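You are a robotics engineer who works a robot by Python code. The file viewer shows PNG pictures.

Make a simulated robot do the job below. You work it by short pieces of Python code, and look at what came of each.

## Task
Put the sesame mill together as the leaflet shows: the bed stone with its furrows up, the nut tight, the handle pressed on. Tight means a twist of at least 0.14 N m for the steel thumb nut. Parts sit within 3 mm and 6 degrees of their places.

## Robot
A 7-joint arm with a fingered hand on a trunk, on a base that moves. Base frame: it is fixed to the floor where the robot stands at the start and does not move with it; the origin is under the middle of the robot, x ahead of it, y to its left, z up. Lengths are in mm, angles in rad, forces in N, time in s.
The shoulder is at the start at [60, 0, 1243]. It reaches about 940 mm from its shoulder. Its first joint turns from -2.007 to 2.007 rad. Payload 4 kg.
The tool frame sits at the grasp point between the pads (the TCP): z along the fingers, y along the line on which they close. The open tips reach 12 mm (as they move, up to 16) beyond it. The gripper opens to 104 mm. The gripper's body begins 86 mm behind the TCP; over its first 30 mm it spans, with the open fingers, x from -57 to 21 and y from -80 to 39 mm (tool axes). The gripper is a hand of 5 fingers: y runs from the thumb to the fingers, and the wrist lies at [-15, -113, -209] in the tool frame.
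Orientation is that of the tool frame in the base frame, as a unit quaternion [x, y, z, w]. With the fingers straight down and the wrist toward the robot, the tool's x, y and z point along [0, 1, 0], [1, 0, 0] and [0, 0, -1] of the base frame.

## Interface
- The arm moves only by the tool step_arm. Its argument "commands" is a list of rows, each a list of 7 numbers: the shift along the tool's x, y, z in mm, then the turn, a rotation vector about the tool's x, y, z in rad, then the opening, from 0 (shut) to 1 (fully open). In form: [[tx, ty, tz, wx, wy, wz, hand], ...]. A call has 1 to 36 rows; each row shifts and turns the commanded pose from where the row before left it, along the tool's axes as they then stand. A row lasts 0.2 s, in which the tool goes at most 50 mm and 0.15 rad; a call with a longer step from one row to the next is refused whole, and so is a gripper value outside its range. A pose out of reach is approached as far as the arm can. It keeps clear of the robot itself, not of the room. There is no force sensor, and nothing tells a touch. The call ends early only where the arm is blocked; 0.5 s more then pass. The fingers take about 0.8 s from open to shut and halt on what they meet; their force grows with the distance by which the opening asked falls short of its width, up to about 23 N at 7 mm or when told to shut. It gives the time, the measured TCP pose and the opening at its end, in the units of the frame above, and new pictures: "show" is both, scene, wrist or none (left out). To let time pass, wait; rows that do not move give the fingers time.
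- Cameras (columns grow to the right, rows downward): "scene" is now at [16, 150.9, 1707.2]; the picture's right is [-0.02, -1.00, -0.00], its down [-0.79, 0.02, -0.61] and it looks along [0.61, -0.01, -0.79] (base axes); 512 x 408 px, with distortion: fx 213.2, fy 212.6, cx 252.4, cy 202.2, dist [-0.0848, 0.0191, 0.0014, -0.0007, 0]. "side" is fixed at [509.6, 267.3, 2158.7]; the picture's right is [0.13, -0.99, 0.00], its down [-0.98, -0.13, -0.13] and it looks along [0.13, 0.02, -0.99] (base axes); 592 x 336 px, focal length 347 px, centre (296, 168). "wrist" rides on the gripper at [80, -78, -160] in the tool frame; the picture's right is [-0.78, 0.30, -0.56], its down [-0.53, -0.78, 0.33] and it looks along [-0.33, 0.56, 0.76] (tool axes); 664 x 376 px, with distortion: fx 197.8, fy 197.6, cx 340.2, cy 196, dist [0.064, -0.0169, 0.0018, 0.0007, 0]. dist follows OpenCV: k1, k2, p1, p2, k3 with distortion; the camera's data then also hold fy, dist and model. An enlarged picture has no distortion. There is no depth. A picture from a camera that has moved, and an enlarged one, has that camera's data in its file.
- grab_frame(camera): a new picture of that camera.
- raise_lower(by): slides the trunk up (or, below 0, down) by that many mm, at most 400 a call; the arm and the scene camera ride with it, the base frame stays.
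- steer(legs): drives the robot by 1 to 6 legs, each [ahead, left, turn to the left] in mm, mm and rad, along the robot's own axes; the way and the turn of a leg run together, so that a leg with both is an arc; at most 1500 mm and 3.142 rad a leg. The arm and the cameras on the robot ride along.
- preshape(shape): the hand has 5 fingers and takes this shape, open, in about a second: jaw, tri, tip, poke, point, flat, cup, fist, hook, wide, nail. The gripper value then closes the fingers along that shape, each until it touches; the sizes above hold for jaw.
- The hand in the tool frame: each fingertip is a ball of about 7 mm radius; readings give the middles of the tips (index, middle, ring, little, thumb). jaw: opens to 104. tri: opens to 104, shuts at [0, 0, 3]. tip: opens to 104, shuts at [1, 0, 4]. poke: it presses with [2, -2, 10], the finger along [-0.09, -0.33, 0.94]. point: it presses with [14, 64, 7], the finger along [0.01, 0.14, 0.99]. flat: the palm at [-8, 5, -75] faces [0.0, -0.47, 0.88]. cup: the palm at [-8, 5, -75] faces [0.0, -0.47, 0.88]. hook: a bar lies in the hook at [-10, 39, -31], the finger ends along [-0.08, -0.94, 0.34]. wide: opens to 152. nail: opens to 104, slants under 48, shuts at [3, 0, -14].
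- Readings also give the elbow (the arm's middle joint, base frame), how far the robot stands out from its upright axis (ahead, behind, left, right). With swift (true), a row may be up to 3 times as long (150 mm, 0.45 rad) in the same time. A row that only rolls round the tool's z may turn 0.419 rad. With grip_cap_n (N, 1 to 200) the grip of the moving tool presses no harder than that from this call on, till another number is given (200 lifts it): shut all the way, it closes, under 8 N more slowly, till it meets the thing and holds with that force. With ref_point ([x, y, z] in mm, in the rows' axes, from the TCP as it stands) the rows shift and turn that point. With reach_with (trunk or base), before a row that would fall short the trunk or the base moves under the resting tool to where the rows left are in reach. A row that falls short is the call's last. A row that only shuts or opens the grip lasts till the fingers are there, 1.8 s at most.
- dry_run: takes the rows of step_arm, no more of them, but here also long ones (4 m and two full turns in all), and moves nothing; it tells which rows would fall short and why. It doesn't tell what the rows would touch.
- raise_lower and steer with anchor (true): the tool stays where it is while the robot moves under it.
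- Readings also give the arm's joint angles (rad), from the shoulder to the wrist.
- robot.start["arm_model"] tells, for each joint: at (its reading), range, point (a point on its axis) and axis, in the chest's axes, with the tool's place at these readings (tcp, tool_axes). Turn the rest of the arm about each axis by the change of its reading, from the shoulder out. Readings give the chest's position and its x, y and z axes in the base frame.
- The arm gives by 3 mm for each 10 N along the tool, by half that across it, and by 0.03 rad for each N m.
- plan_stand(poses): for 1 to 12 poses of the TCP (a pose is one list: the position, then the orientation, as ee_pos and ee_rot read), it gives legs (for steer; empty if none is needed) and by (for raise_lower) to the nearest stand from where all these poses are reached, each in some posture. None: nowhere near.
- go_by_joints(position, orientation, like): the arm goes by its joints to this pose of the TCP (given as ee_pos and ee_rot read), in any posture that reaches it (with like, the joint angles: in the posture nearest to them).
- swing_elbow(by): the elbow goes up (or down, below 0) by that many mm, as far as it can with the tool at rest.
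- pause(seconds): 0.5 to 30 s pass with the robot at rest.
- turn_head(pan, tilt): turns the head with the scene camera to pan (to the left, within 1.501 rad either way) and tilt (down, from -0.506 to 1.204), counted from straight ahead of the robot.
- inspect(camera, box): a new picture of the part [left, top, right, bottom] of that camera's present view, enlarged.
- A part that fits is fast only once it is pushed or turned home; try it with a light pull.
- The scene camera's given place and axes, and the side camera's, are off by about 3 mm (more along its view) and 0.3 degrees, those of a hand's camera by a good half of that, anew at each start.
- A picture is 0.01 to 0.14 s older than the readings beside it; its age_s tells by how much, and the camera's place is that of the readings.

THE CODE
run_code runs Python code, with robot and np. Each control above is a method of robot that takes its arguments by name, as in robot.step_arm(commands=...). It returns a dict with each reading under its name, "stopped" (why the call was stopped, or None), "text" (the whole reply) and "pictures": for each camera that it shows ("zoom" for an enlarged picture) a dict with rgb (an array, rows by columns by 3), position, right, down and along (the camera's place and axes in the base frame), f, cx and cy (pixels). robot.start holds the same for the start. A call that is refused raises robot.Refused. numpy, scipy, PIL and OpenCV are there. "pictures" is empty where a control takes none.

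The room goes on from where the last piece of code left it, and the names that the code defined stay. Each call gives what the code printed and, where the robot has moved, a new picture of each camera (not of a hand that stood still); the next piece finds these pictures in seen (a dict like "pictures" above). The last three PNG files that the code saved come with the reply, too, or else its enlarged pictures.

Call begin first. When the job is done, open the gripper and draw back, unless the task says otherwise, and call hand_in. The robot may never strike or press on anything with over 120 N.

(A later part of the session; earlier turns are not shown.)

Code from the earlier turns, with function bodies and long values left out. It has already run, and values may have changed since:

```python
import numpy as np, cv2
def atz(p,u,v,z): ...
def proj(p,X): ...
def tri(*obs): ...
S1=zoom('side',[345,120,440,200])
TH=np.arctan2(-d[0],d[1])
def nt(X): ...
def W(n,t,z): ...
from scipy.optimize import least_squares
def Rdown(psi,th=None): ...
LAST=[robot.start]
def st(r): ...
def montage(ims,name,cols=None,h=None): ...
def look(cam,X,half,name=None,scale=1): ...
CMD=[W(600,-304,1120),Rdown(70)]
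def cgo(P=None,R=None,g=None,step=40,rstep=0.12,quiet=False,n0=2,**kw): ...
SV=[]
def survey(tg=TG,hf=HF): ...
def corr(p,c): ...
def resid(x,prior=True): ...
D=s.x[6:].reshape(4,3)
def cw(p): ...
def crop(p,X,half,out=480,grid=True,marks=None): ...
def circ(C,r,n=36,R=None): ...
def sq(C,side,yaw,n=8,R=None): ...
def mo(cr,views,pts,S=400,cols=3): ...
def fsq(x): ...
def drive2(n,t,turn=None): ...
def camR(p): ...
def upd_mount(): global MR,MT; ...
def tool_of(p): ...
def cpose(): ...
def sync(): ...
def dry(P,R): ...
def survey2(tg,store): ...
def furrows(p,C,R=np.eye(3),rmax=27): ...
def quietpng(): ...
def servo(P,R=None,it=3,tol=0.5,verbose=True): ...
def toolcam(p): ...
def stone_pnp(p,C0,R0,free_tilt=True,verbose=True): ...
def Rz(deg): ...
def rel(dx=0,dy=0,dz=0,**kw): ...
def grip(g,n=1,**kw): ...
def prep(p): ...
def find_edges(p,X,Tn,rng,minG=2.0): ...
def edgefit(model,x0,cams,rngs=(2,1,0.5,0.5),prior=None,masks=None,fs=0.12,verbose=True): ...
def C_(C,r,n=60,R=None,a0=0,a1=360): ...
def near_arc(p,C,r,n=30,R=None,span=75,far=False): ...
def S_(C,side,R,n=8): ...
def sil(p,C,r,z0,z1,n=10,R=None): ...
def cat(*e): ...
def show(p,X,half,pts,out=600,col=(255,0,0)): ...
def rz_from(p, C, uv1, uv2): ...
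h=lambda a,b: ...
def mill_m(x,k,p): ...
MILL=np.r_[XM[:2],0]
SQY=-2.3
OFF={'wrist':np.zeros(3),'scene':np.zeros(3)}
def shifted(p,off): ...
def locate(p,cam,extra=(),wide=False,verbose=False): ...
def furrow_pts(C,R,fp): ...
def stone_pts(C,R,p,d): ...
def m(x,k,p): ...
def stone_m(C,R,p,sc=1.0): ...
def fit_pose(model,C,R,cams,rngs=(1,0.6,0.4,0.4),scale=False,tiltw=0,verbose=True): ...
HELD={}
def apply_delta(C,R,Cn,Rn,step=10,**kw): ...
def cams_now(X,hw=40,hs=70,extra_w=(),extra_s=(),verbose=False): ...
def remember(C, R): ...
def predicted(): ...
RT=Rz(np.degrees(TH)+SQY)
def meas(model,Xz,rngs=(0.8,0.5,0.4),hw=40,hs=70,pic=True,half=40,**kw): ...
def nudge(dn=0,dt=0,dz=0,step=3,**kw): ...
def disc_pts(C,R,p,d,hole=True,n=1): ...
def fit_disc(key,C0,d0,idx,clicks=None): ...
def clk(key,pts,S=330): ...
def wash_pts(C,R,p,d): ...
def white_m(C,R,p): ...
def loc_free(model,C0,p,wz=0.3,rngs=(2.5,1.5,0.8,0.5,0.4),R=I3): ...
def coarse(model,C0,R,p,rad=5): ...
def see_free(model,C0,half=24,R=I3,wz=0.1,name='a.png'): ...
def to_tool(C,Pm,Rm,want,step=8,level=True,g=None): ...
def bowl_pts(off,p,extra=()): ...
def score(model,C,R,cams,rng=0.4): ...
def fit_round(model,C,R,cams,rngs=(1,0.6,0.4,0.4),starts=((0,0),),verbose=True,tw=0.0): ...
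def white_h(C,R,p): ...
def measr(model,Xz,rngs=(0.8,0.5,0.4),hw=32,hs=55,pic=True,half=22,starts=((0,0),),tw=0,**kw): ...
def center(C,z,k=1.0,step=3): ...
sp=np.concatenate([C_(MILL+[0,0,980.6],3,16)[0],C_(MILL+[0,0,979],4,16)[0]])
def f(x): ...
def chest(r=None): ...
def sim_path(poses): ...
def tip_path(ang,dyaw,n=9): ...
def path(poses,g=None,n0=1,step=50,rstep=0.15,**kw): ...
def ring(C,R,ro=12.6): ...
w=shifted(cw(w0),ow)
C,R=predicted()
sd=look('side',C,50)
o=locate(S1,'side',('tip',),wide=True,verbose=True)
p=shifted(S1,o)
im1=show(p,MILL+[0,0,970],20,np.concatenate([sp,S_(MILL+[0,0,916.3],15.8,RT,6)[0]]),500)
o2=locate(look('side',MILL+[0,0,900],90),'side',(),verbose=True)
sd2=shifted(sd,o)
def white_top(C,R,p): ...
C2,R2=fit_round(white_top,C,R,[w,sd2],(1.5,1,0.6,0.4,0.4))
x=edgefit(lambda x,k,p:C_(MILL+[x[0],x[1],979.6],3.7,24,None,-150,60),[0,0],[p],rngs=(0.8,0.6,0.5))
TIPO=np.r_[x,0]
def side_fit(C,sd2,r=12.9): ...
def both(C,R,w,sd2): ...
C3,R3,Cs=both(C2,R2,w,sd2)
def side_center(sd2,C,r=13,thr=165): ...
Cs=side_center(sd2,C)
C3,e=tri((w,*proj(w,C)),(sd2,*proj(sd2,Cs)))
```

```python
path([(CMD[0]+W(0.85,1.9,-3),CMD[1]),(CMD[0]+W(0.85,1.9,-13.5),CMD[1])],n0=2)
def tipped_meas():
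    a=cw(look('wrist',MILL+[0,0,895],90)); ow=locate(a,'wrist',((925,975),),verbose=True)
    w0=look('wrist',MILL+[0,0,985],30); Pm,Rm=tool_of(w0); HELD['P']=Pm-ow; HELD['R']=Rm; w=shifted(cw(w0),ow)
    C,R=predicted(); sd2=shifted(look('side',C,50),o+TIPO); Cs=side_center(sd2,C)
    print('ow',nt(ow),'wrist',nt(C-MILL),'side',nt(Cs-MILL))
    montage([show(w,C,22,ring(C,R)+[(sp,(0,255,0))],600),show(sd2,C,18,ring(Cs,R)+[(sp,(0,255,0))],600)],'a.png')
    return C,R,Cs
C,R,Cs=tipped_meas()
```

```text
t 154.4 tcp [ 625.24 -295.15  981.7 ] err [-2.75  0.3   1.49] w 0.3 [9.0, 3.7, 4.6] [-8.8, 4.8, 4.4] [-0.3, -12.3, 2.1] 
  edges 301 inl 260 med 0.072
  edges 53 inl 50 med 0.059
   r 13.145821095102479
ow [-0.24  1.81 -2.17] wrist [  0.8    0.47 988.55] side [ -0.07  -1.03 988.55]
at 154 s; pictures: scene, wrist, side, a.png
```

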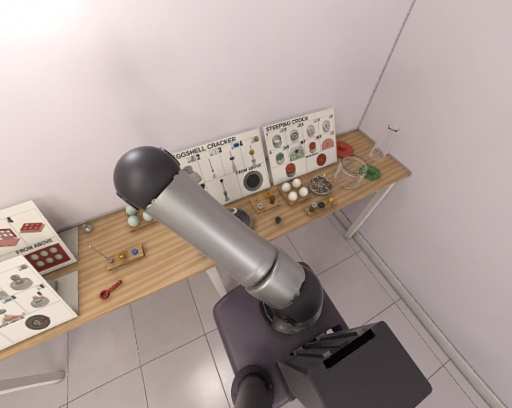

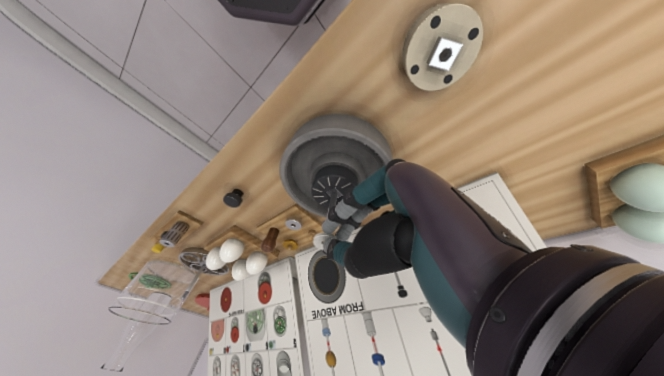

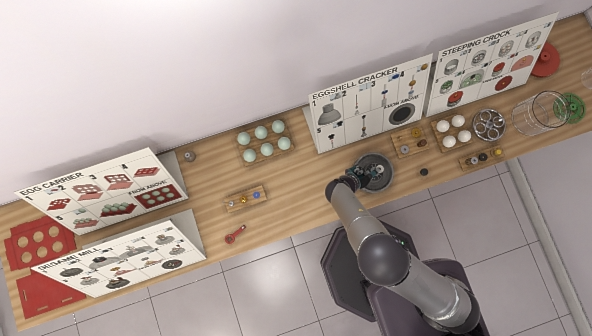

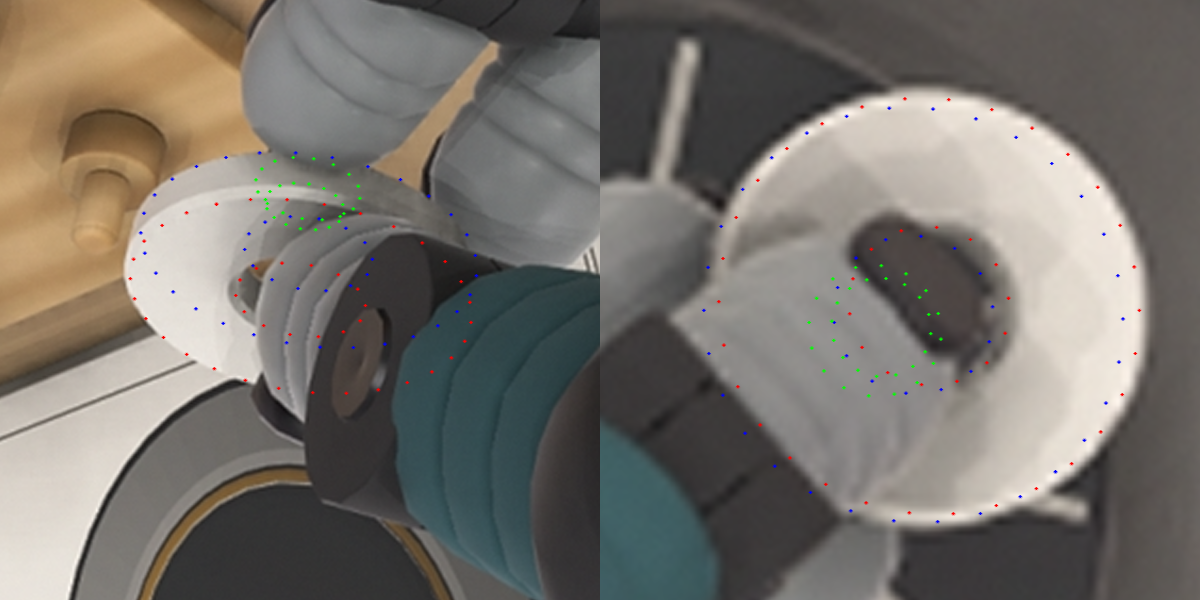

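```python
path([(CMD[0]+W(-0.1,0.7,-2),CMD[1]),(CMD[0]+W(-0.1,0.7,-4.5),CMD[1])],n0=2)
C,R,Cs=tipped_meas()
```

```text
t 155.3 tcp [ 626.67 -294.52  977.5 ] err [-1.22  0.23  1.79] w 0.3 [9.0, 3.7, 4.6] [-8.8, 4.8, 4.4] [-0.3, -12.3, 2.1] 
  edges 299 inl 254 med 0.084
  edges 54 inl 49 med 0.044
   r 13.12104804097347
ow [-1.65  2.77 -2.01] wrist [  0.68   0.79 983.21] side [ -0.04  -0.59 983.21]
at 155 s; pictures: scene, wrist, side, a.png
```

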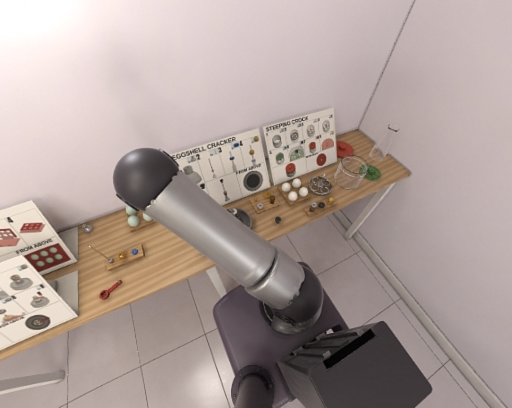

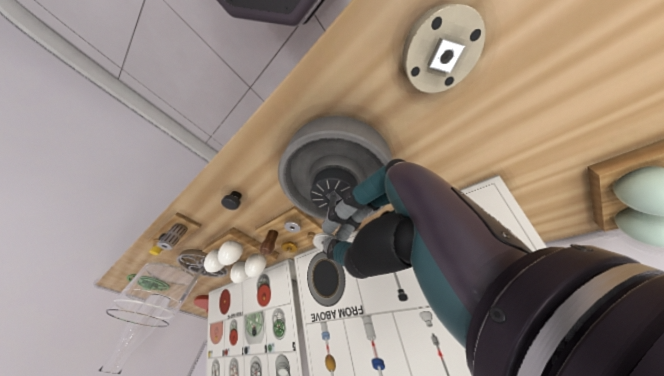

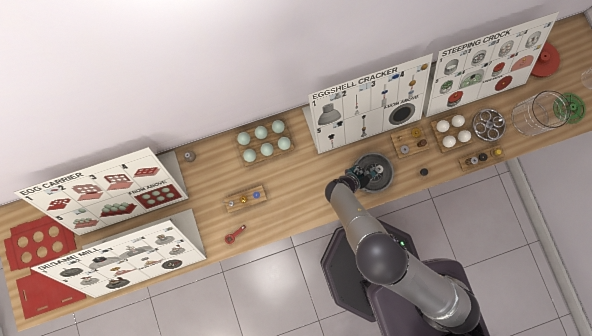

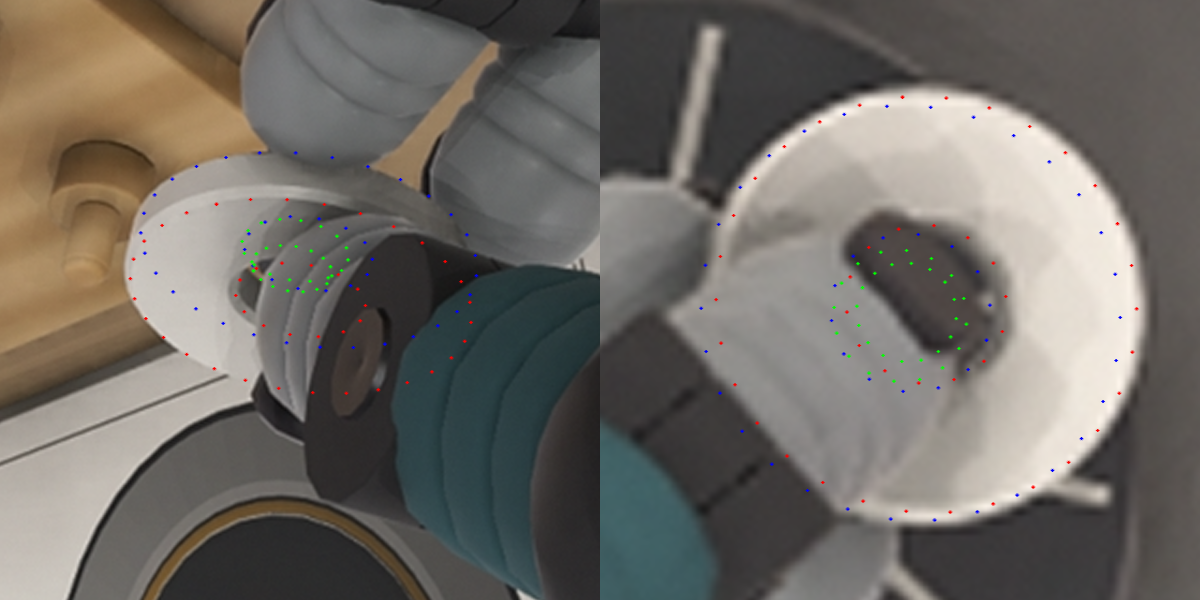

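```python
path([(CMD[0]+W(0,0.3,-1.5),CMD[1]),(CMD[0]+W(0,0.3,-3),CMD[1]),(CMD[0]+W(0,0.3,-4.2),CMD[1])],n0=2)
C,R,Cs=tipped_meas()
w0=shifted(cw(look('wrist',MILL+[0,0,980],30)),OFF['wrist'])
montage([crop(w0,MILL+[0,0,980],18,600)[0],crop(shifted(look('side',C,50),o+TIPO),C,18,600)[0]],'a.png')
```

```text
t 156.4 tcp [ 625.41 -293.23  971.  ] err [-2.48  1.22 -0.51] w 0.3 [9.0, 3.7, 4.6] [-8.8, 4.8, 4.4] [-0.3, -12.3, 2.1] 
  edges 297 inl 237 med 0.088
  edges 54 inl 50 med 0.062
   r 13.157589350563418
ow [-0.72  1.74 -1.84] wrist [  0.76   1.47 978.58] side [ -0.05  -0.11 978.58]
at 156 s; pictures: scene, wrist, side, a.png
```

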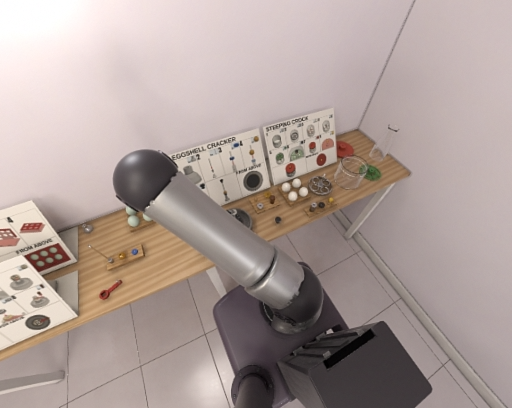

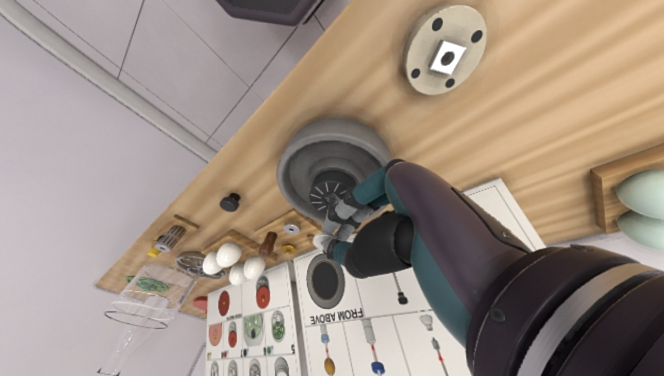

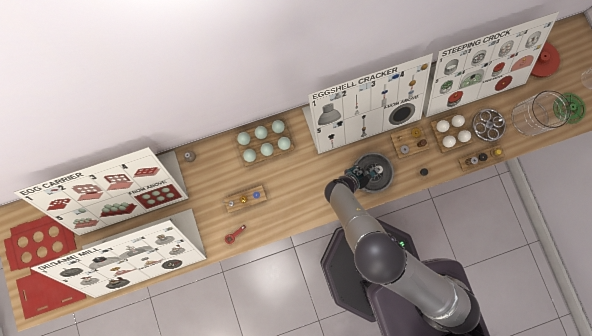

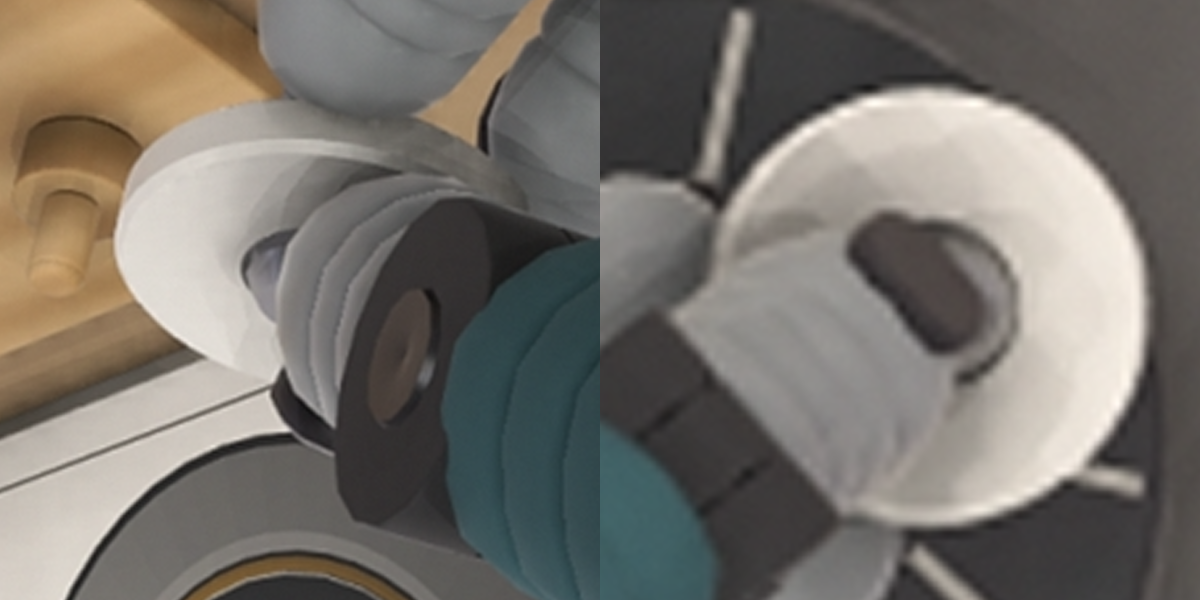

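```python
grip(0.08,2); grip(0.2,2); grip(0.35,2)
u_=-CMD[1][:,2].copy(); u_[2]=0; u_/=np.linalg.norm(u_); print(nt(u_))
path([(CMD[0]+u_*k,CMD[1]) for k in (3,6,10,16,25,40)],n0=2)
w0=shifted(cw(look('wrist',MILL+[0,0,945],55)),OFF['wrist'])
montage([crop(w0,MILL+[0,0,945],50,600)[0],crop(shifted(look('side',C,50),o+TIPO),MILL+[0,0,945],45,600)[0]],'a.png')
```

```text
grip 0.08 w 8.7 tips [8.6, 10.3, 4.2] [-9.3, 11.6, 4.3] [0.0, -12.8, 3.2]
grip 0.2 w 20.4 tips [8.4, 16.7, 4.0] [-9.0, 17.3, 4.1] [0.1, -17.5, 2.4]
grip 0.35 w 35.9 tips [8.9, 24.9, 3.8] [-8.7, 24.4, 3.3] [-1.0, -25.7, 3.4]
[-0.22  0.98  0.  ]
t 161.7 tcp [ 617.32 -256.33  973.4 ] err [-1.71 -0.88  1.89] w 36.0 [8.9, 24.9, 3.8] [-8.7, 24.4, 3.3] [-1.0, -25.7, 3.4]
at 162 s; pictures: scene, wrist, side, a.png
```

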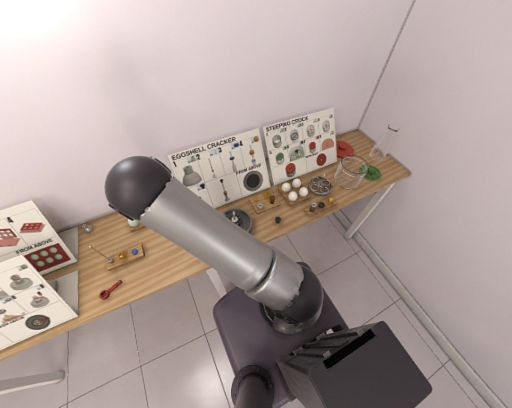

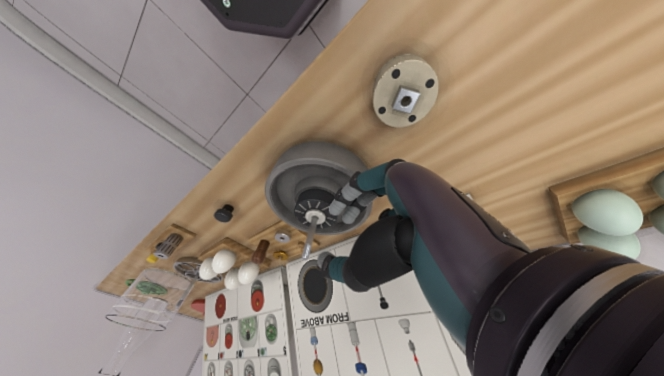

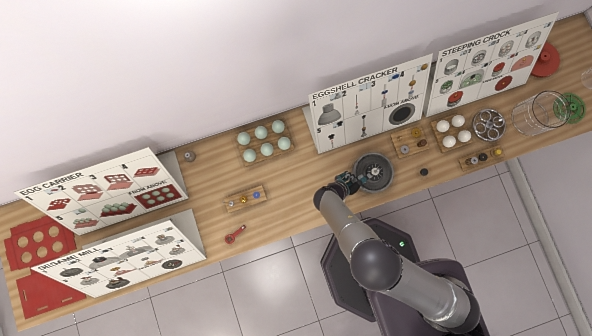

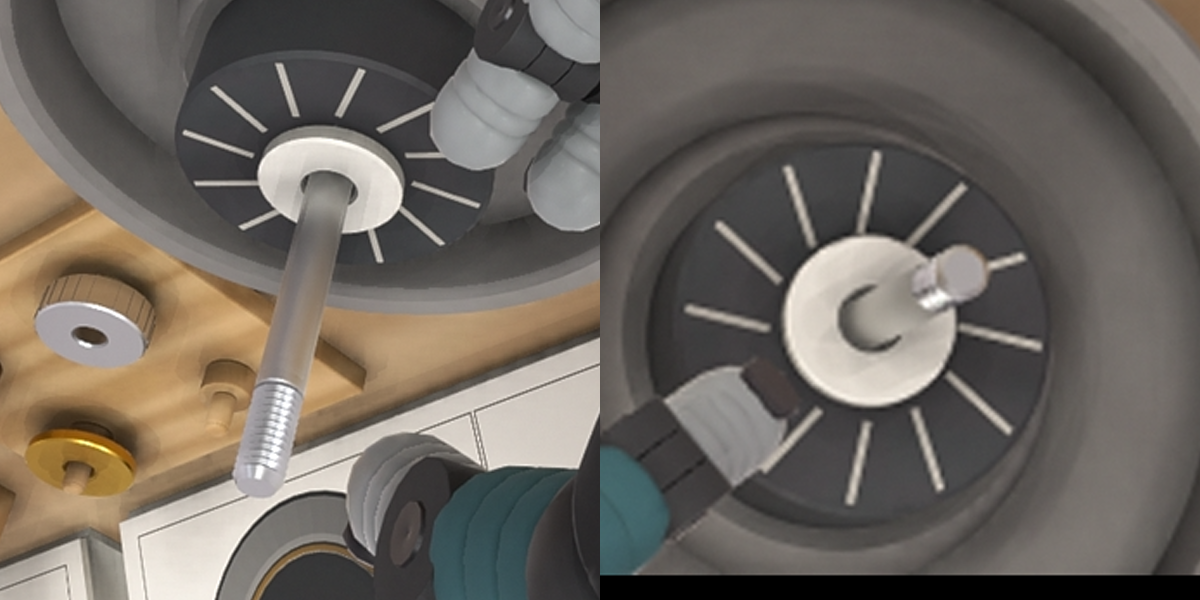

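```python
cgo(CMD[0]+W(0,20,70),step=25)
cgo(W(590,-200,1050),Rdown(100),step=25,rstep=0.12)
RUN=np.r_[D.mean(0)]
cgo(RUN+[0,0,70],Rdown(60),g=0.85,step=25)
print(LAST[0]['joint angles'],LAST[0]['elbow'])
RY=np.degrees(np.arctan2(*(D[0]-D[2])[1::-1])-TH)+45; print(RY,np.linalg.norm(D-D.mean(0),axis=1))
RR=Rz(np.degrees(TH)+RY)
def runner_pts(C,R,p,d):
    rd,rr,r1,r2,H,a,hb,rh=d; z=R[:,2]
    e=[C_(C+R@Rz(45+90*k)@[rd,0,0],rr,14,R) for k in range(4)]
    e+=[near_arc(p,C,r1,30,R,75),near_arc(p,C-z*0.3,r1+0.3,30,R,65,far=True),sil(p,C,r2,-H+3,-2,8,R),S_(C+z*hb,a,R,7),C_(C+z*hb,rh,16,R),near_arc(p,C-z*(H-1),r2,30,R,70)]
    return cat(*e)
cams=[cw(SV[i]['runner']) for i in (0,2,4,5,6,7)]
def m(x,k,p): return runner_pts(np.r_[RUN]+x[9+3*k:12+3*k],RR@Rz(x[8]),p,x[:8])
d0=[22.4,3.3,28.3,29,28,19.5,9,4.7]
montage([show(p,RUN,42,runner_pts(RUN,RR,p,d0)[0],450) for p in cams],'a.png',3)
```

```text
t 162.7 tcp [ 616.06 -235.85 1043.2 ] err [-2.97 -0.4   1.69] roterr mrad [-1. -1.  1.] w 36.0 
t 165.5 tcp [ 587.67 -200.97 1051.5 ] err [-2.33 -0.97  1.5 ] roterr mrad [-3. -6.  1.] w 36.0 
t 167.8 tcp [ 578.91 -155.04  951.3 ] err [-1.97 -0.6   1.62] roterr mrad [-5. -2. -3.] w 89.2 
[0.677, 1.038, 0.881, 2.178, 0.873, -0.157, -2.143] [624.8, -229.0, 1419.4]
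37.38057831214411 [22.52 22.46 22.48 22.45]
at 168 s; pictures: scene, wrist, side, a.png
```

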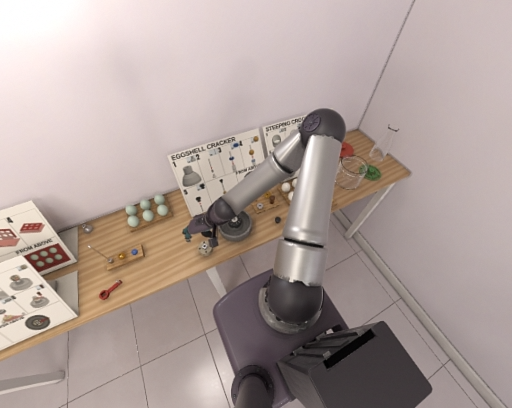

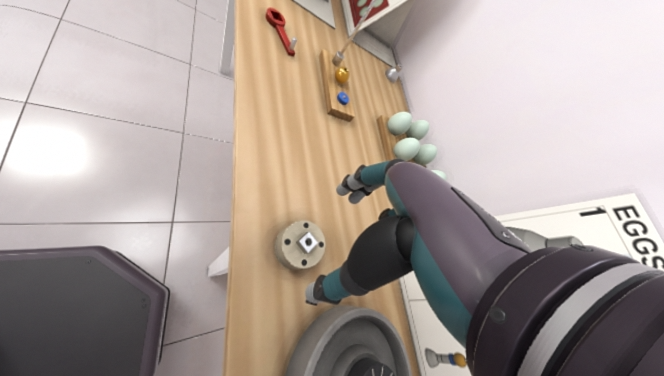

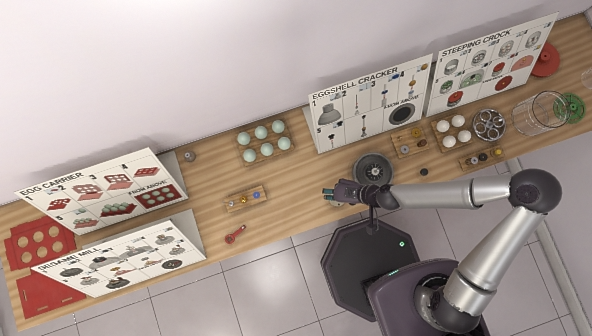

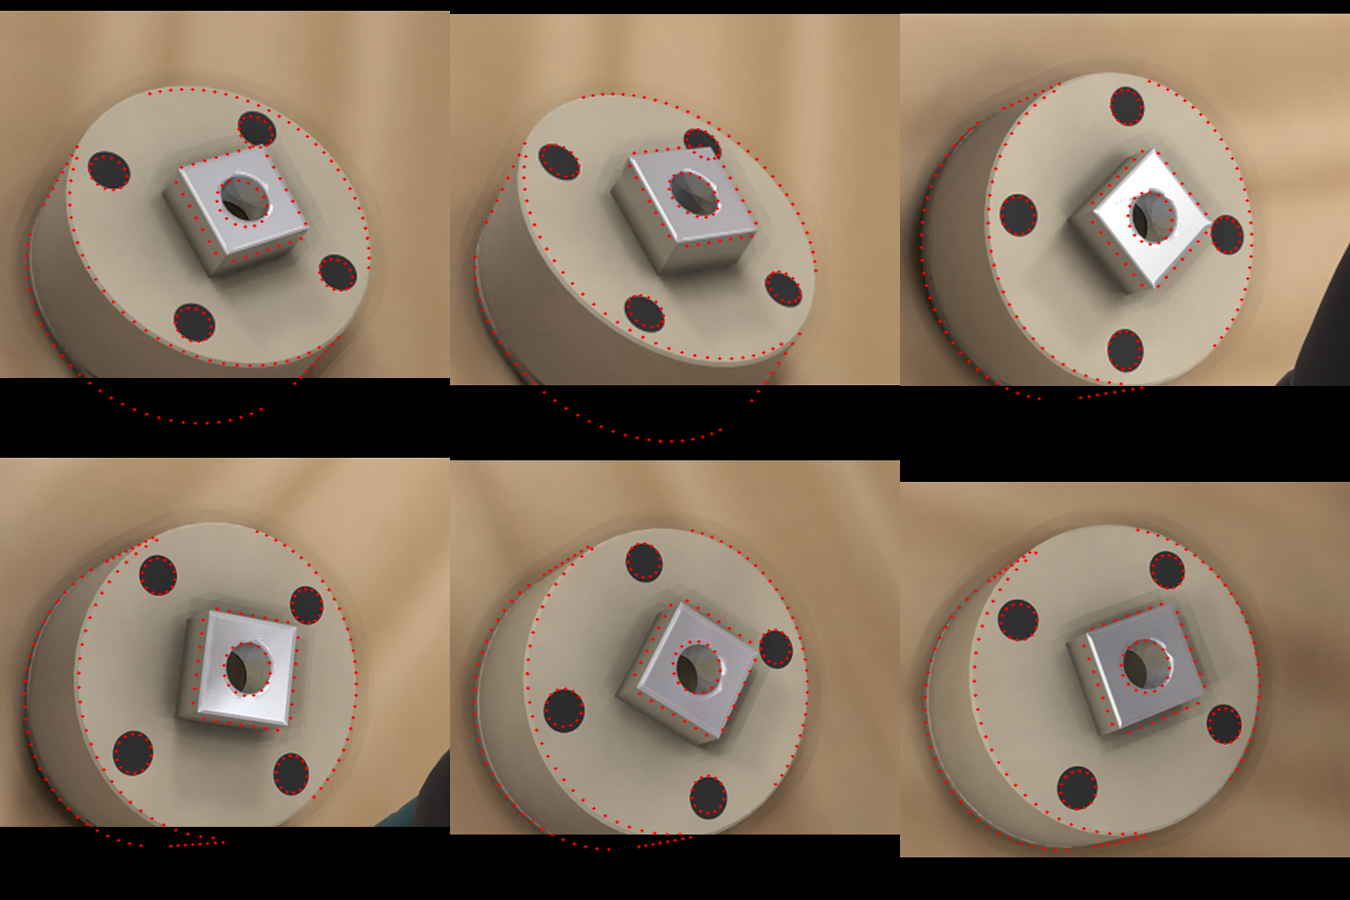

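```python
x=edgefit(m,np.r_[22.4,3.5,28.6,29,27.5,18,10,4.4,0,np.zeros(3*len(cams))],cams,rngs=(1.0,0.7,0.5,0.4,0.4),prior=lambda x:x[9:]*0.1)
print(x[:9]); RD=x[:8].copy(); print([nt(a) for a in x[9:].reshape(-1,3)])
runner_m=lambda C,R,p:runner_pts(C,R,p,RD)
cgo(RUN+[0,0,160],step=25)
drive2(130,-205); sync()
cgo(RUN+[0,0,60],Rdown(60),step=25)
st(robot.turn_head(pan=-0.3,tilt=0.95))
print(LAST[0]['joint angles'],LAST[0]['elbow'])
C,Pm,Rm=see_free(runner_m,RUN,half=42,R=RR,wz=0.02)
```

```text
edges 1103 inl 1061 med 0.027
[22.5   3.75 28.37 28.98 26.87 18.01  9.96  4.55 -0.05]
[array([0.03, 0.35, 0.5 ]), array([-0.23, -0.88,  0.2 ]), array([ 0.04, -0.07,  0.54]), array([ 0.02,  0.28, -0.72]), array([ 0.06, -0.57, -0.46]), array([ 0.55, -0.06, -0.96])]
t 169.3 tcp [ 578.32 -153.75 1041.9 ] err [-2.56  0.7   2.22] roterr mrad [-5. -2. -3.] w 89.2 
robot at [ 128.36 -206.4     0.  ] 0.00016115276377598464 None
tcp [ 544.05  -67.55 1041.4 ] err [-2.91  0.22  1.72]
t 172.5 tcp [ 579.57 -153.47  939.3 ] err [-1.3   0.97 -0.38] roterr mrad [-5. -2. -3.] w 89.2 
[0.719, 0.958, 0.654, 2.054, 0.805, 0.15, -2.18] [539.0, -178.6, 1445.8]
  edges 202 inl 202 med 0.023
seen at [ 581.22 -155.02  878.79] tcp [ 580.07 -154.44  938.03] ee [ 579.53 -153.56  939.6 ] in tool [-1.06  0.29 59.25]
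at 174 s; pictures: scene, wrist, side, a.png
```

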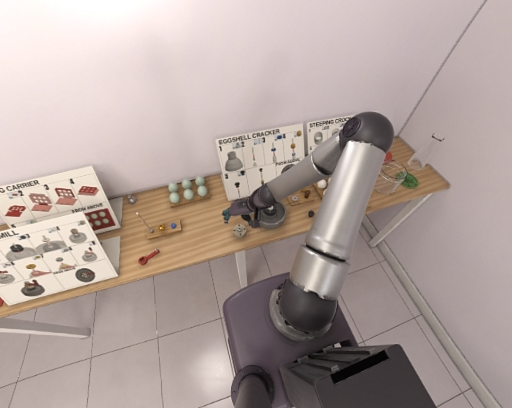

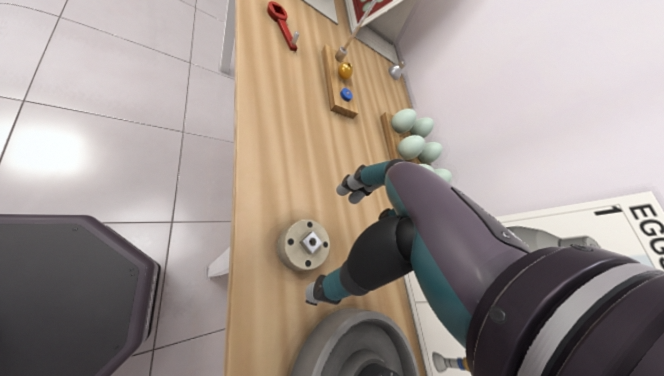

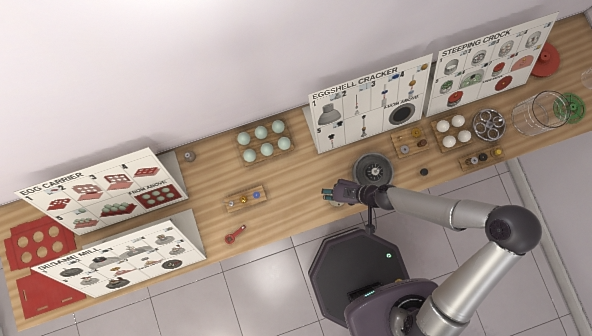

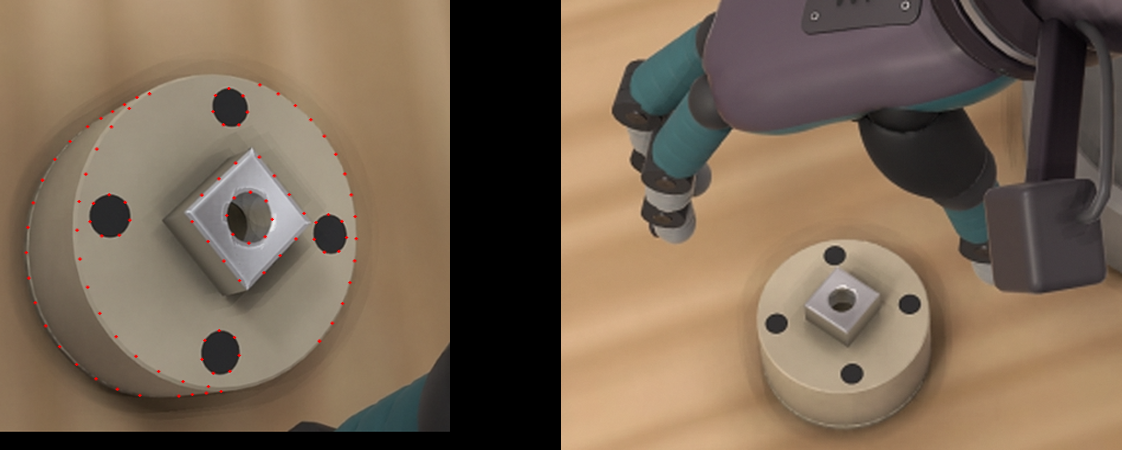

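```python
to_tool(C,Pm,Rm,(0,-1.5,10),step=15)
C,Pm,Rm=see_free(runner_m,C,half=42,R=RR,wz=0.02)
to_tool(C,Pm,Rm,(0,-1.5,-6.5),step=6,level=False)
grip(0.66,2)
C,Pm,Rm=see_free(runner_m,C,half=42,R=RR,wz=0.02)
grip(0.0,2,grip_cap_n=7); grip(0.0,2,grip_cap_n=16)
nudge(0,0,24,step=8)
w0=look('wrist',C+[0,0,24],42); Pm2,Rm2=tool_of(w0); HELD['P'],HELD['R']=Pm2,Rm2
C1=coarse(runner_m,Pm2+Rm2@Rm.T@(C-Pm),Rm2@Rm.T@RR,cw(w0))
C1,R1=fit_pose(runner_m,C1,Rm2@Rm.T@RR,[cw(w0)]); remember(C1,R1)
montage([show(cw(w0),C1,42,runner_m(C1,R1,cw(w0))[0][::2],450),look('scene',Pm2,70)['rgb']],'a.png',2,450)
```

```text
t 175.1 tcp [ 582.93 -153.9   890.8 ] err [ 0.14 -0.17  0.37] roterr mrad [-1. -2. -1.] w 89.2 
  edges 204 inl 200 med 0.035
seen at [ 581.59 -154.95  879.  ] tcp [ 583.15 -153.83  890.23] ee [ 582.93 -153.9   890.8 ] in tool [ 0.79 -1.78 11.23]
t 176.4 tcp [ 582.43 -152.65  873.  ] err [0.46 0.88 0.29] roterr mrad [-1. -2. -1.] w 89.2 
grip 0.66 w 69.3 tips [9.2, 41.3, 4.6] [-9.1, 42.2, 4.0] [0.1, -42.0, 1.9]
  edges 181 inl 171 med 0.035
seen at [ 581.25 -154.67  879.3 ] tcp [ 581.69 -152.55  872.71] ee [ 582.3 -152.7  873. ] in tool [-0.66 -2.03 -6.6 ]
grip 0.0 w 50.4 tips [7.9, 30.2, 3.9] [-9.3, 30.2, 4.6] [-0.3, -36.1, 3.8]
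grip 0.0 w 48.6 tips [8.9, 30.4, 4.2] [-8.2, 29.8, 3.9] [0.3, -36.3, 3.0]
t 181.6 tcp [ 580.73 -152.03  898.1 ] err [-1.25  1.5   1.39] roterr mrad [-1. -2. -1.] w 48.5 
  edges 172 inl 142 med 0.051
  rel mill [-48.49 156.46 904.54] tilt mrad [8. 7.] yaw 36.11 []
  in tool [ 0.51 -2.75 -7.23] [-1. 12.]
at 182 s; pictures: scene, wrist, side, a.png
```

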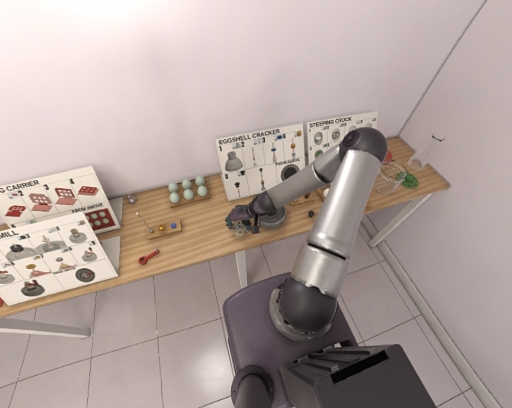

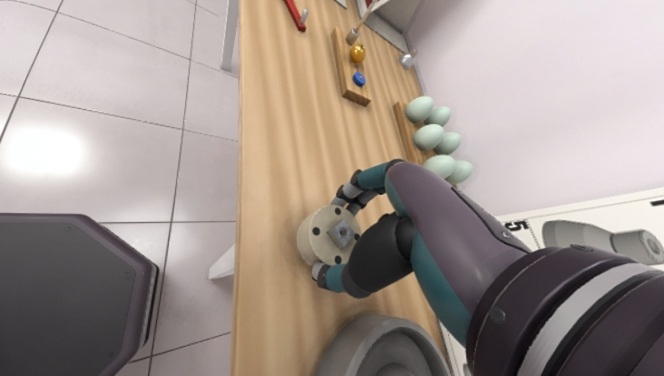

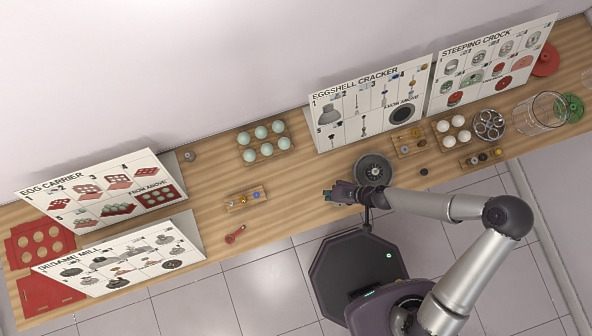

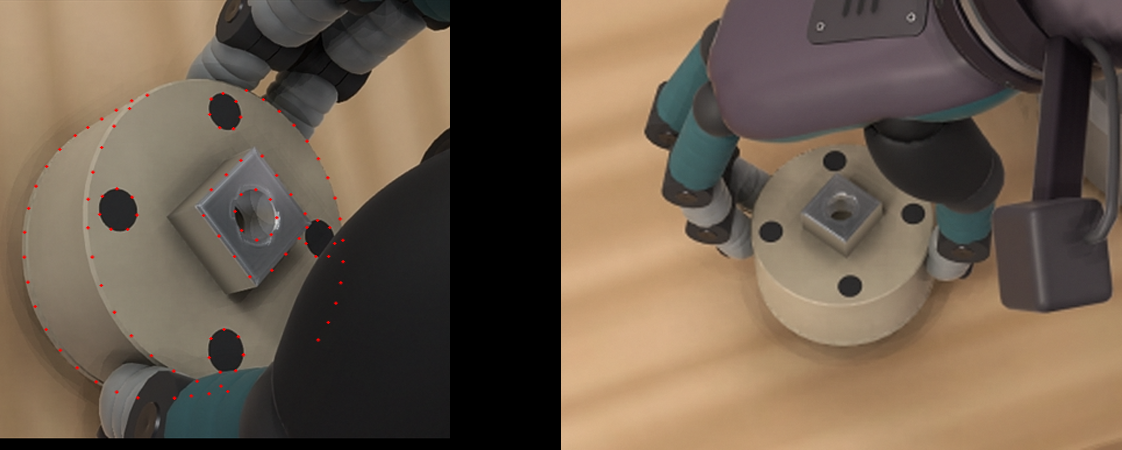

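```python
nudge(0,0,135,step=30)
HELD['P']=HELD['P']+[0,0,135]; C1=C1+[0,0,135]
RT2=Rz(np.degrees(TH)+SQY+90)
apply_delta(C1,R1,MILL+[0,0,1038]+OFF['wrist']*0,RT2,step=25)
nudge(0,0,-19,step=8)
OFF['wrist']=np.zeros(3)
b=look('scene',MILL+[0,0,915],100); locate(b,'scene',((925,975),),wide=True,verbose=True)
ex=dict(extra_s=((927,965),),extra_w=())
C,R=meas(runner_m,1012,rngs=(1.2,0.8,0.5,0.4),hw=42,half=42,verbose=True,**ex)
print('bottom',nt(C-28*R[:,2]-MILL))
```

```text
t 183.3 tcp [ 579.62 -153.16 1033.1 ] err [-2.36  0.38  1.39] roterr mrad [-1. -2. -1.] w 48.1 
t 185.6 tcp [ 627.42 -309.95 1030.2 ] err [-0.68 -0.64  0.01] roterr mrad [ 2.  4. -6.] w 48.0 
t 186.9 tcp [ 629.34 -309.45 1011.8 ] err [ 1.24 -0.13  0.61] roterr mrad [2. 4. 3.] w 48.0 
  edges 303 inl 283 med 0.072
  edges 291 inl 273 med 0.053
  edges 308 inl 286 med 0.075
offs [-0.44  0.83  0.72] [-2.01  1.9  -1.05] tcp [  -0.22    0.58 1011.76] ee [   0.95    1.3  1011.8 ] cmd [  -0.29    1.44 1011.19]
  edges 330 inl 254 med 0.090
  rel mill [   1.11   -1.46 1018.29] tilt mrad [ 8. -7.] yaw 88.38 []
  in tool [-0.46 -2.29 -6.57] [-1.  7.]
bottom [  0.89  -1.27 990.29]
at 187 s; pictures: scene, wrist, side, a.png
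```

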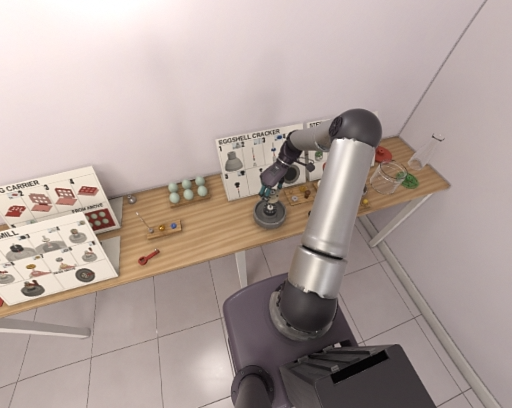

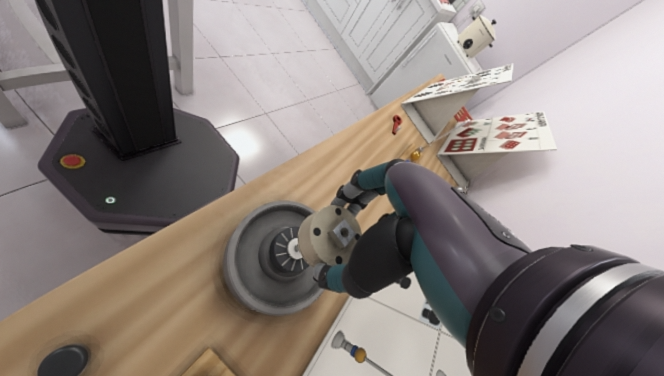

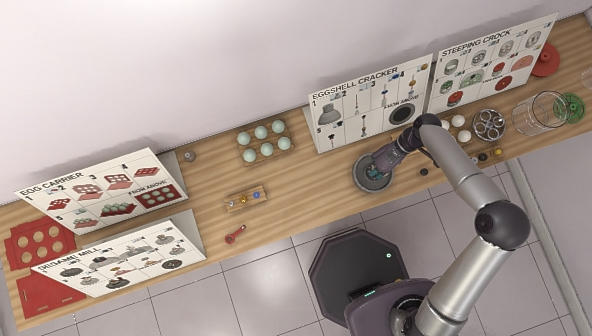

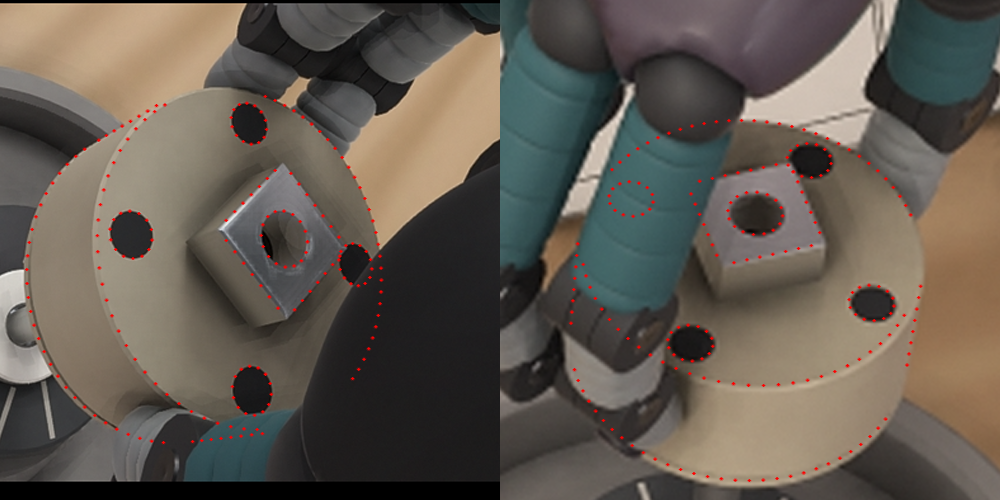

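```python
apply_delta(C,R,MILL+[0,0,1011],RT2,step=3)
C,R=meas(runner_m,1005,rngs=(0.8,0.5,0.4),hw=42,half=42,pic=False,**ex)
b=nt(C-28*R[:,2]-MILL); print('bottom',b)
nudge(-b[0],-b[1],981.0-b[2],step=1.5)
C,R=meas(runner_m,1005,rngs=(0.8,0.5,0.4),hw=42,half=42,pic=False,**ex)
b=nt(C-28*R[:,2]-MILL); print('bottom',b); quietpng()
```

```text
t 188.2 tcp [ 627.63 -307.49 1005.2 ] err [0.57 0.39 1.32] roterr mrad [ 4. -2. -5.] w 48.0 
offs [-0.93  0.41 -0.47] [-2.05  1.92 -0.99] tcp [  -1.55    2.09 1004.73] ee [  -0.75    3.26 1005.2 ] cmd [  -1.32    2.87 1003.88]
  edges 327 inl 275 med 0.084
  rel mill [  -0.35    0.04 1011.32] tilt mrad [-7. -4.] yaw 87.47 []
  in tool [-0.44 -2.29 -6.61] [-0.  7.]
bottom [ -0.15   0.14 983.32]
t 189.3 tcp [ 627.05 -308.2  1002.3 ] err [-0.16 -0.19  0.74] roterr mrad [ 2. -0. -3.] w 48.0 
offs [-1.76  0.99 -0.43] [-2.01  1.9  -1.04] tcp [  -1.25    2.07 1002.07] ee [  -1.33    2.54 1002.3 ] cmd [  -1.17    2.73 1001.56]
  edges 323 inl 261 med 0.089
  rel mill [  -0.07    0.04 1008.62] tilt mrad [-6. -3.] yaw 87.48 []
  in tool [-0.43 -2.26 -6.57] [-1.  7.]
bottom [  0.09   0.14 980.62]
at 189 s; pictures: scene, wrist, side, z.png
```

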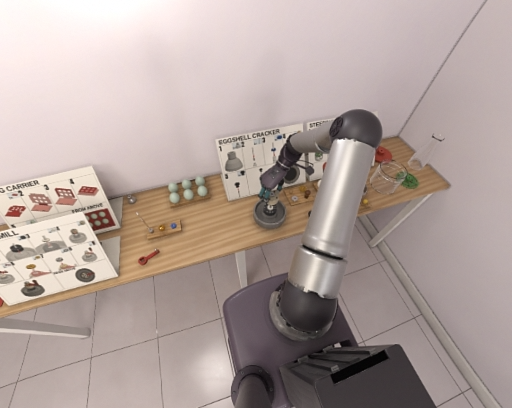

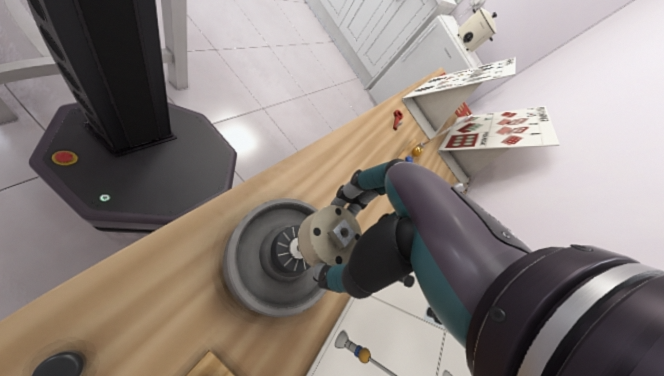

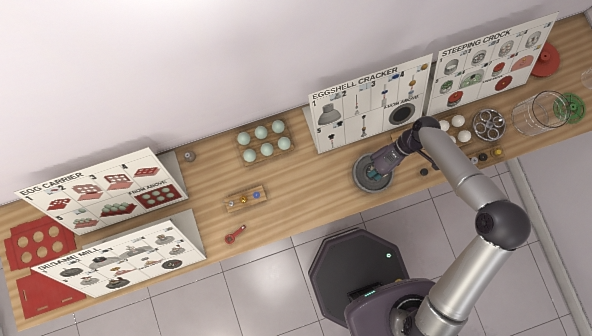

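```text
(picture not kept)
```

```python
ex=dict(extra_s=(),extra_w=())
for dz,stp in [(-4,1),(-8,2),(-14,2.5),(-16,3)]:
    z0=C[2]; Ct0=HELD['Ct'].copy(); b=nt(C-14*R[:,2]-MILL)
    nudge(-b[0]*0.6,-b[1]*0.6,dz,step=stp)
    C,R=meas(runner_m,z0+dz-5,rngs=(0.8,0.5,0.4),hw=42,half=42,pic=True,**ex)
    if abs(C[2]-z0-dz)>2.2 or np.linalg.norm(HELD['Ct']-Ct0)>1.0: print('check'); break
```

```text
t 191.0 tcp [ 627.59 -308.25  998.6 ] err [ 0.38 -0.17  1.04] roterr mrad [ 2. -0. -3.] w 48.0 
offs [-0.33  0.06 -0.25] [-1.99  1.91 -1.09] tcp [ -1.19   2.31 999.37] ee [ -0.8   2.5 998.6] cmd [ -1.18   2.68 997.56]
  edges 335 inl 267 med 0.095
  rel mill [  -0.04    0.14 1006.16] tilt mrad [-8. -0.] yaw 87.41 []
  in tool [-0.35 -2.4  -6.8 ] [-1.  8.]
t 192.7 tcp [ 625.84 -308.17  991.5 ] err [-1.32 -0.01  1.94] roterr mrad [ 4. -2. -5.] w 48.0 
offs [-1.27  0.55 -0.4 ] [-2.02  1.92 -1.03] tcp [ -1.64   2.42 990.99] ee [ -2.54   2.58 991.5 ] cmd [ -1.22   2.59 989.56]
  edges 324 inl 241 med 0.095
  rel mill [ -0.47   0.36 997.62] tilt mrad [-6. -1.] yaw 87.43 []
  in tool [-0.41 -2.31 -6.64] [-1.  7.]
t 194.6 tcp [ 627.18 -307.71  977.1 ] err [-0.21  0.67  1.54] roterr mrad [ 2. -0. -3.] w 48.0 
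offs [ 0.94 -0.24 -0.05] [-1.9   1.85 -1.15] tcp [ -1.09   2.3  976.96] ee [ -1.2    3.04 977.1 ] cmd [ -0.99   2.36 975.56]
  edges 334 inl 283 med 0.054
  rel mill [  0.13   0.14 983.75] tilt mrad [-8. -2.] yaw 87.34 []
  in tool [-0.42 -2.41 -6.79] [-1.  8.]
t 196.5 tcp [ 627.94 -307.53  960.9 ] err [0.69 0.96 1.34] roterr mrad [ 2. -0. -3.] w 48.0 
offs [-0.35  1.37 -0.91] [-1.97  1.9  -1.09] tcp [ -0.42   2.   960.66] ee [ -0.44   3.22 960.9 ] cmd [ -1.13   2.26 959.56]
  edges 333 inl 280 med 0.059
  rel mill [  0.72  -0.1  967.36] tilt mrad [3. 0.] yaw 87.27 []
  in tool [-0.36 -2.32 -6.71] [-10.   6.]
at 197 s; pictures: scene, wrist, side, a.png
```

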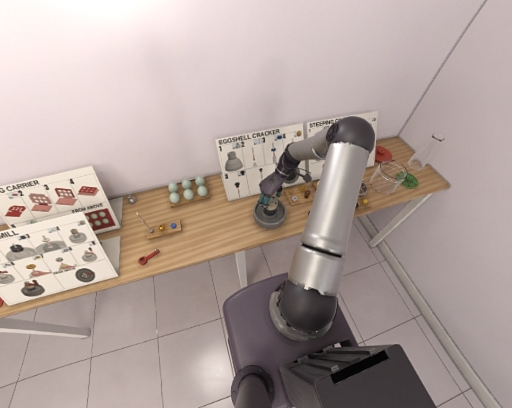

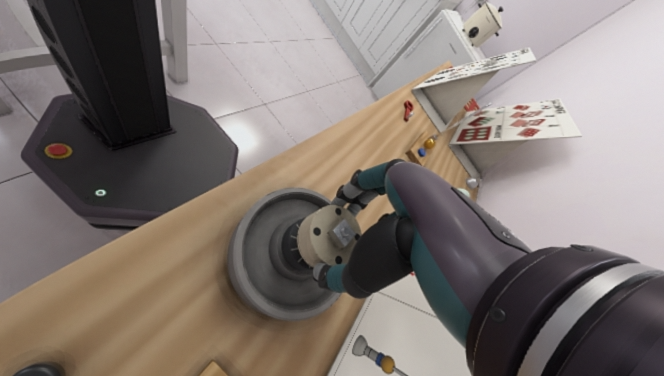

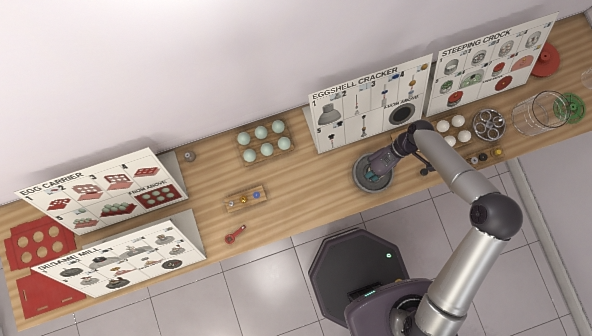

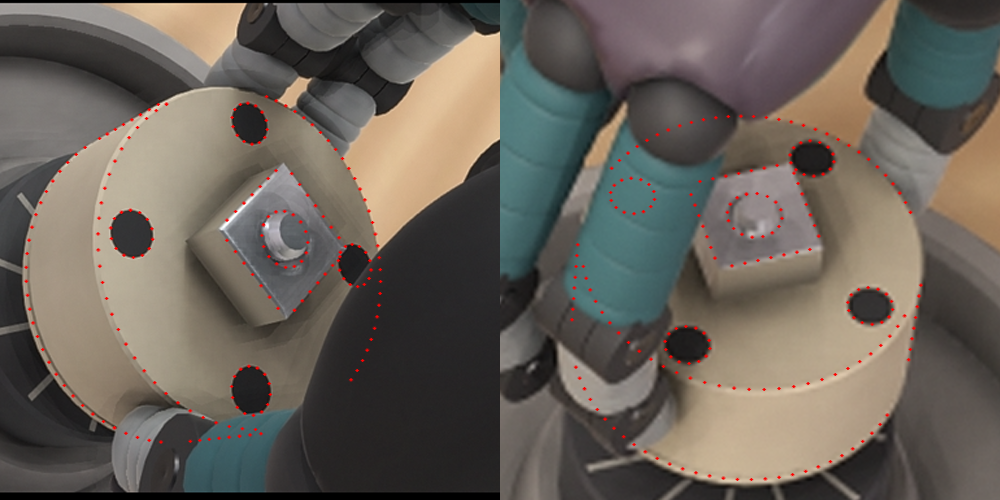

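```python
nudge(-0.5,0.1,951.0-C[2],step=2.5)
C,R=meas(runner_m,947,rngs=(0.8,0.5,0.4),hw=42,half=42,pic=False,**ex)
grip(0.5,2); grip(0.62,2); grip(0.8,2)
nudge(0,0,75,step=18)
w,s_=cams_now(MILL+[0,0,945],48,70,extra_s=((964,976),'tip'),extra_w=((964,976),'tip'))
C,R=fit_pose(runner_m,C,R,[w,s_],(1.5,1,0.6,0.4,0.4)); RUNP=(C,R)
montage([show(p,C-[0,0,8],48,runner_m(C,R,p)[0][::3],550) for p in(w,s_)],'a.png')
```

```text
t 198.6 tcp [ 626.74 -308.38  944.5 ] err [-0.01  0.    1.3 ] roterr mrad [ 4. -2. -5.] w 48.0 
offs [-1.13  1.01 -1.23] [-1.95  1.89 -1.04] tcp [ -1.42   1.7  944.85] ee [ -1.64   2.36 944.5 ] cmd [ -1.63   2.36 943.2 ]
  edges 327 inl 260 med 0.070
  rel mill [ -0.26  -0.44 951.48] tilt mrad [-6. -1.] yaw 87.18 []
  in tool [-0.38 -2.39 -6.64] [-1.  6.]
grip 0.5 w 54.0 tips [9.3, 32.3, 4.0] [-9.9, 32.0, 4.6] [-0.1, -38.4, 3.3]
grip 0.62 w 65.2 tips [8.7, 39.1, 4.1] [-9.4, 39.7, 4.4] [0.0, -41.4, 3.5]
grip 0.8 w 84.0 tips [8.8, 48.3, 4.0] [-9.0, 48.0, 4.5] [0.1, -49.9, 2.2]
t 203.1 tcp [ 628.84 -308.2  1019.1 ] err [2.09 0.19 0.9 ] roterr mrad [ 4. -2. -5.] w 84.0 
offs [-0.73  0.01 -0.92] [-1.99  1.93 -0.97] tcp [  -0.3     2.49 1019.14] ee [   0.46    2.55 1019.1 ] cmd [  -1.63    2.36 1018.2 ]
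  edges 369 inl 320 med 0.056
  rel mill [ -0.18  -0.56 947.78] tilt mrad [ 2. -3.] yaw 86.67 []
at 203 s; pictures: scene, wrist, side, a.png
```

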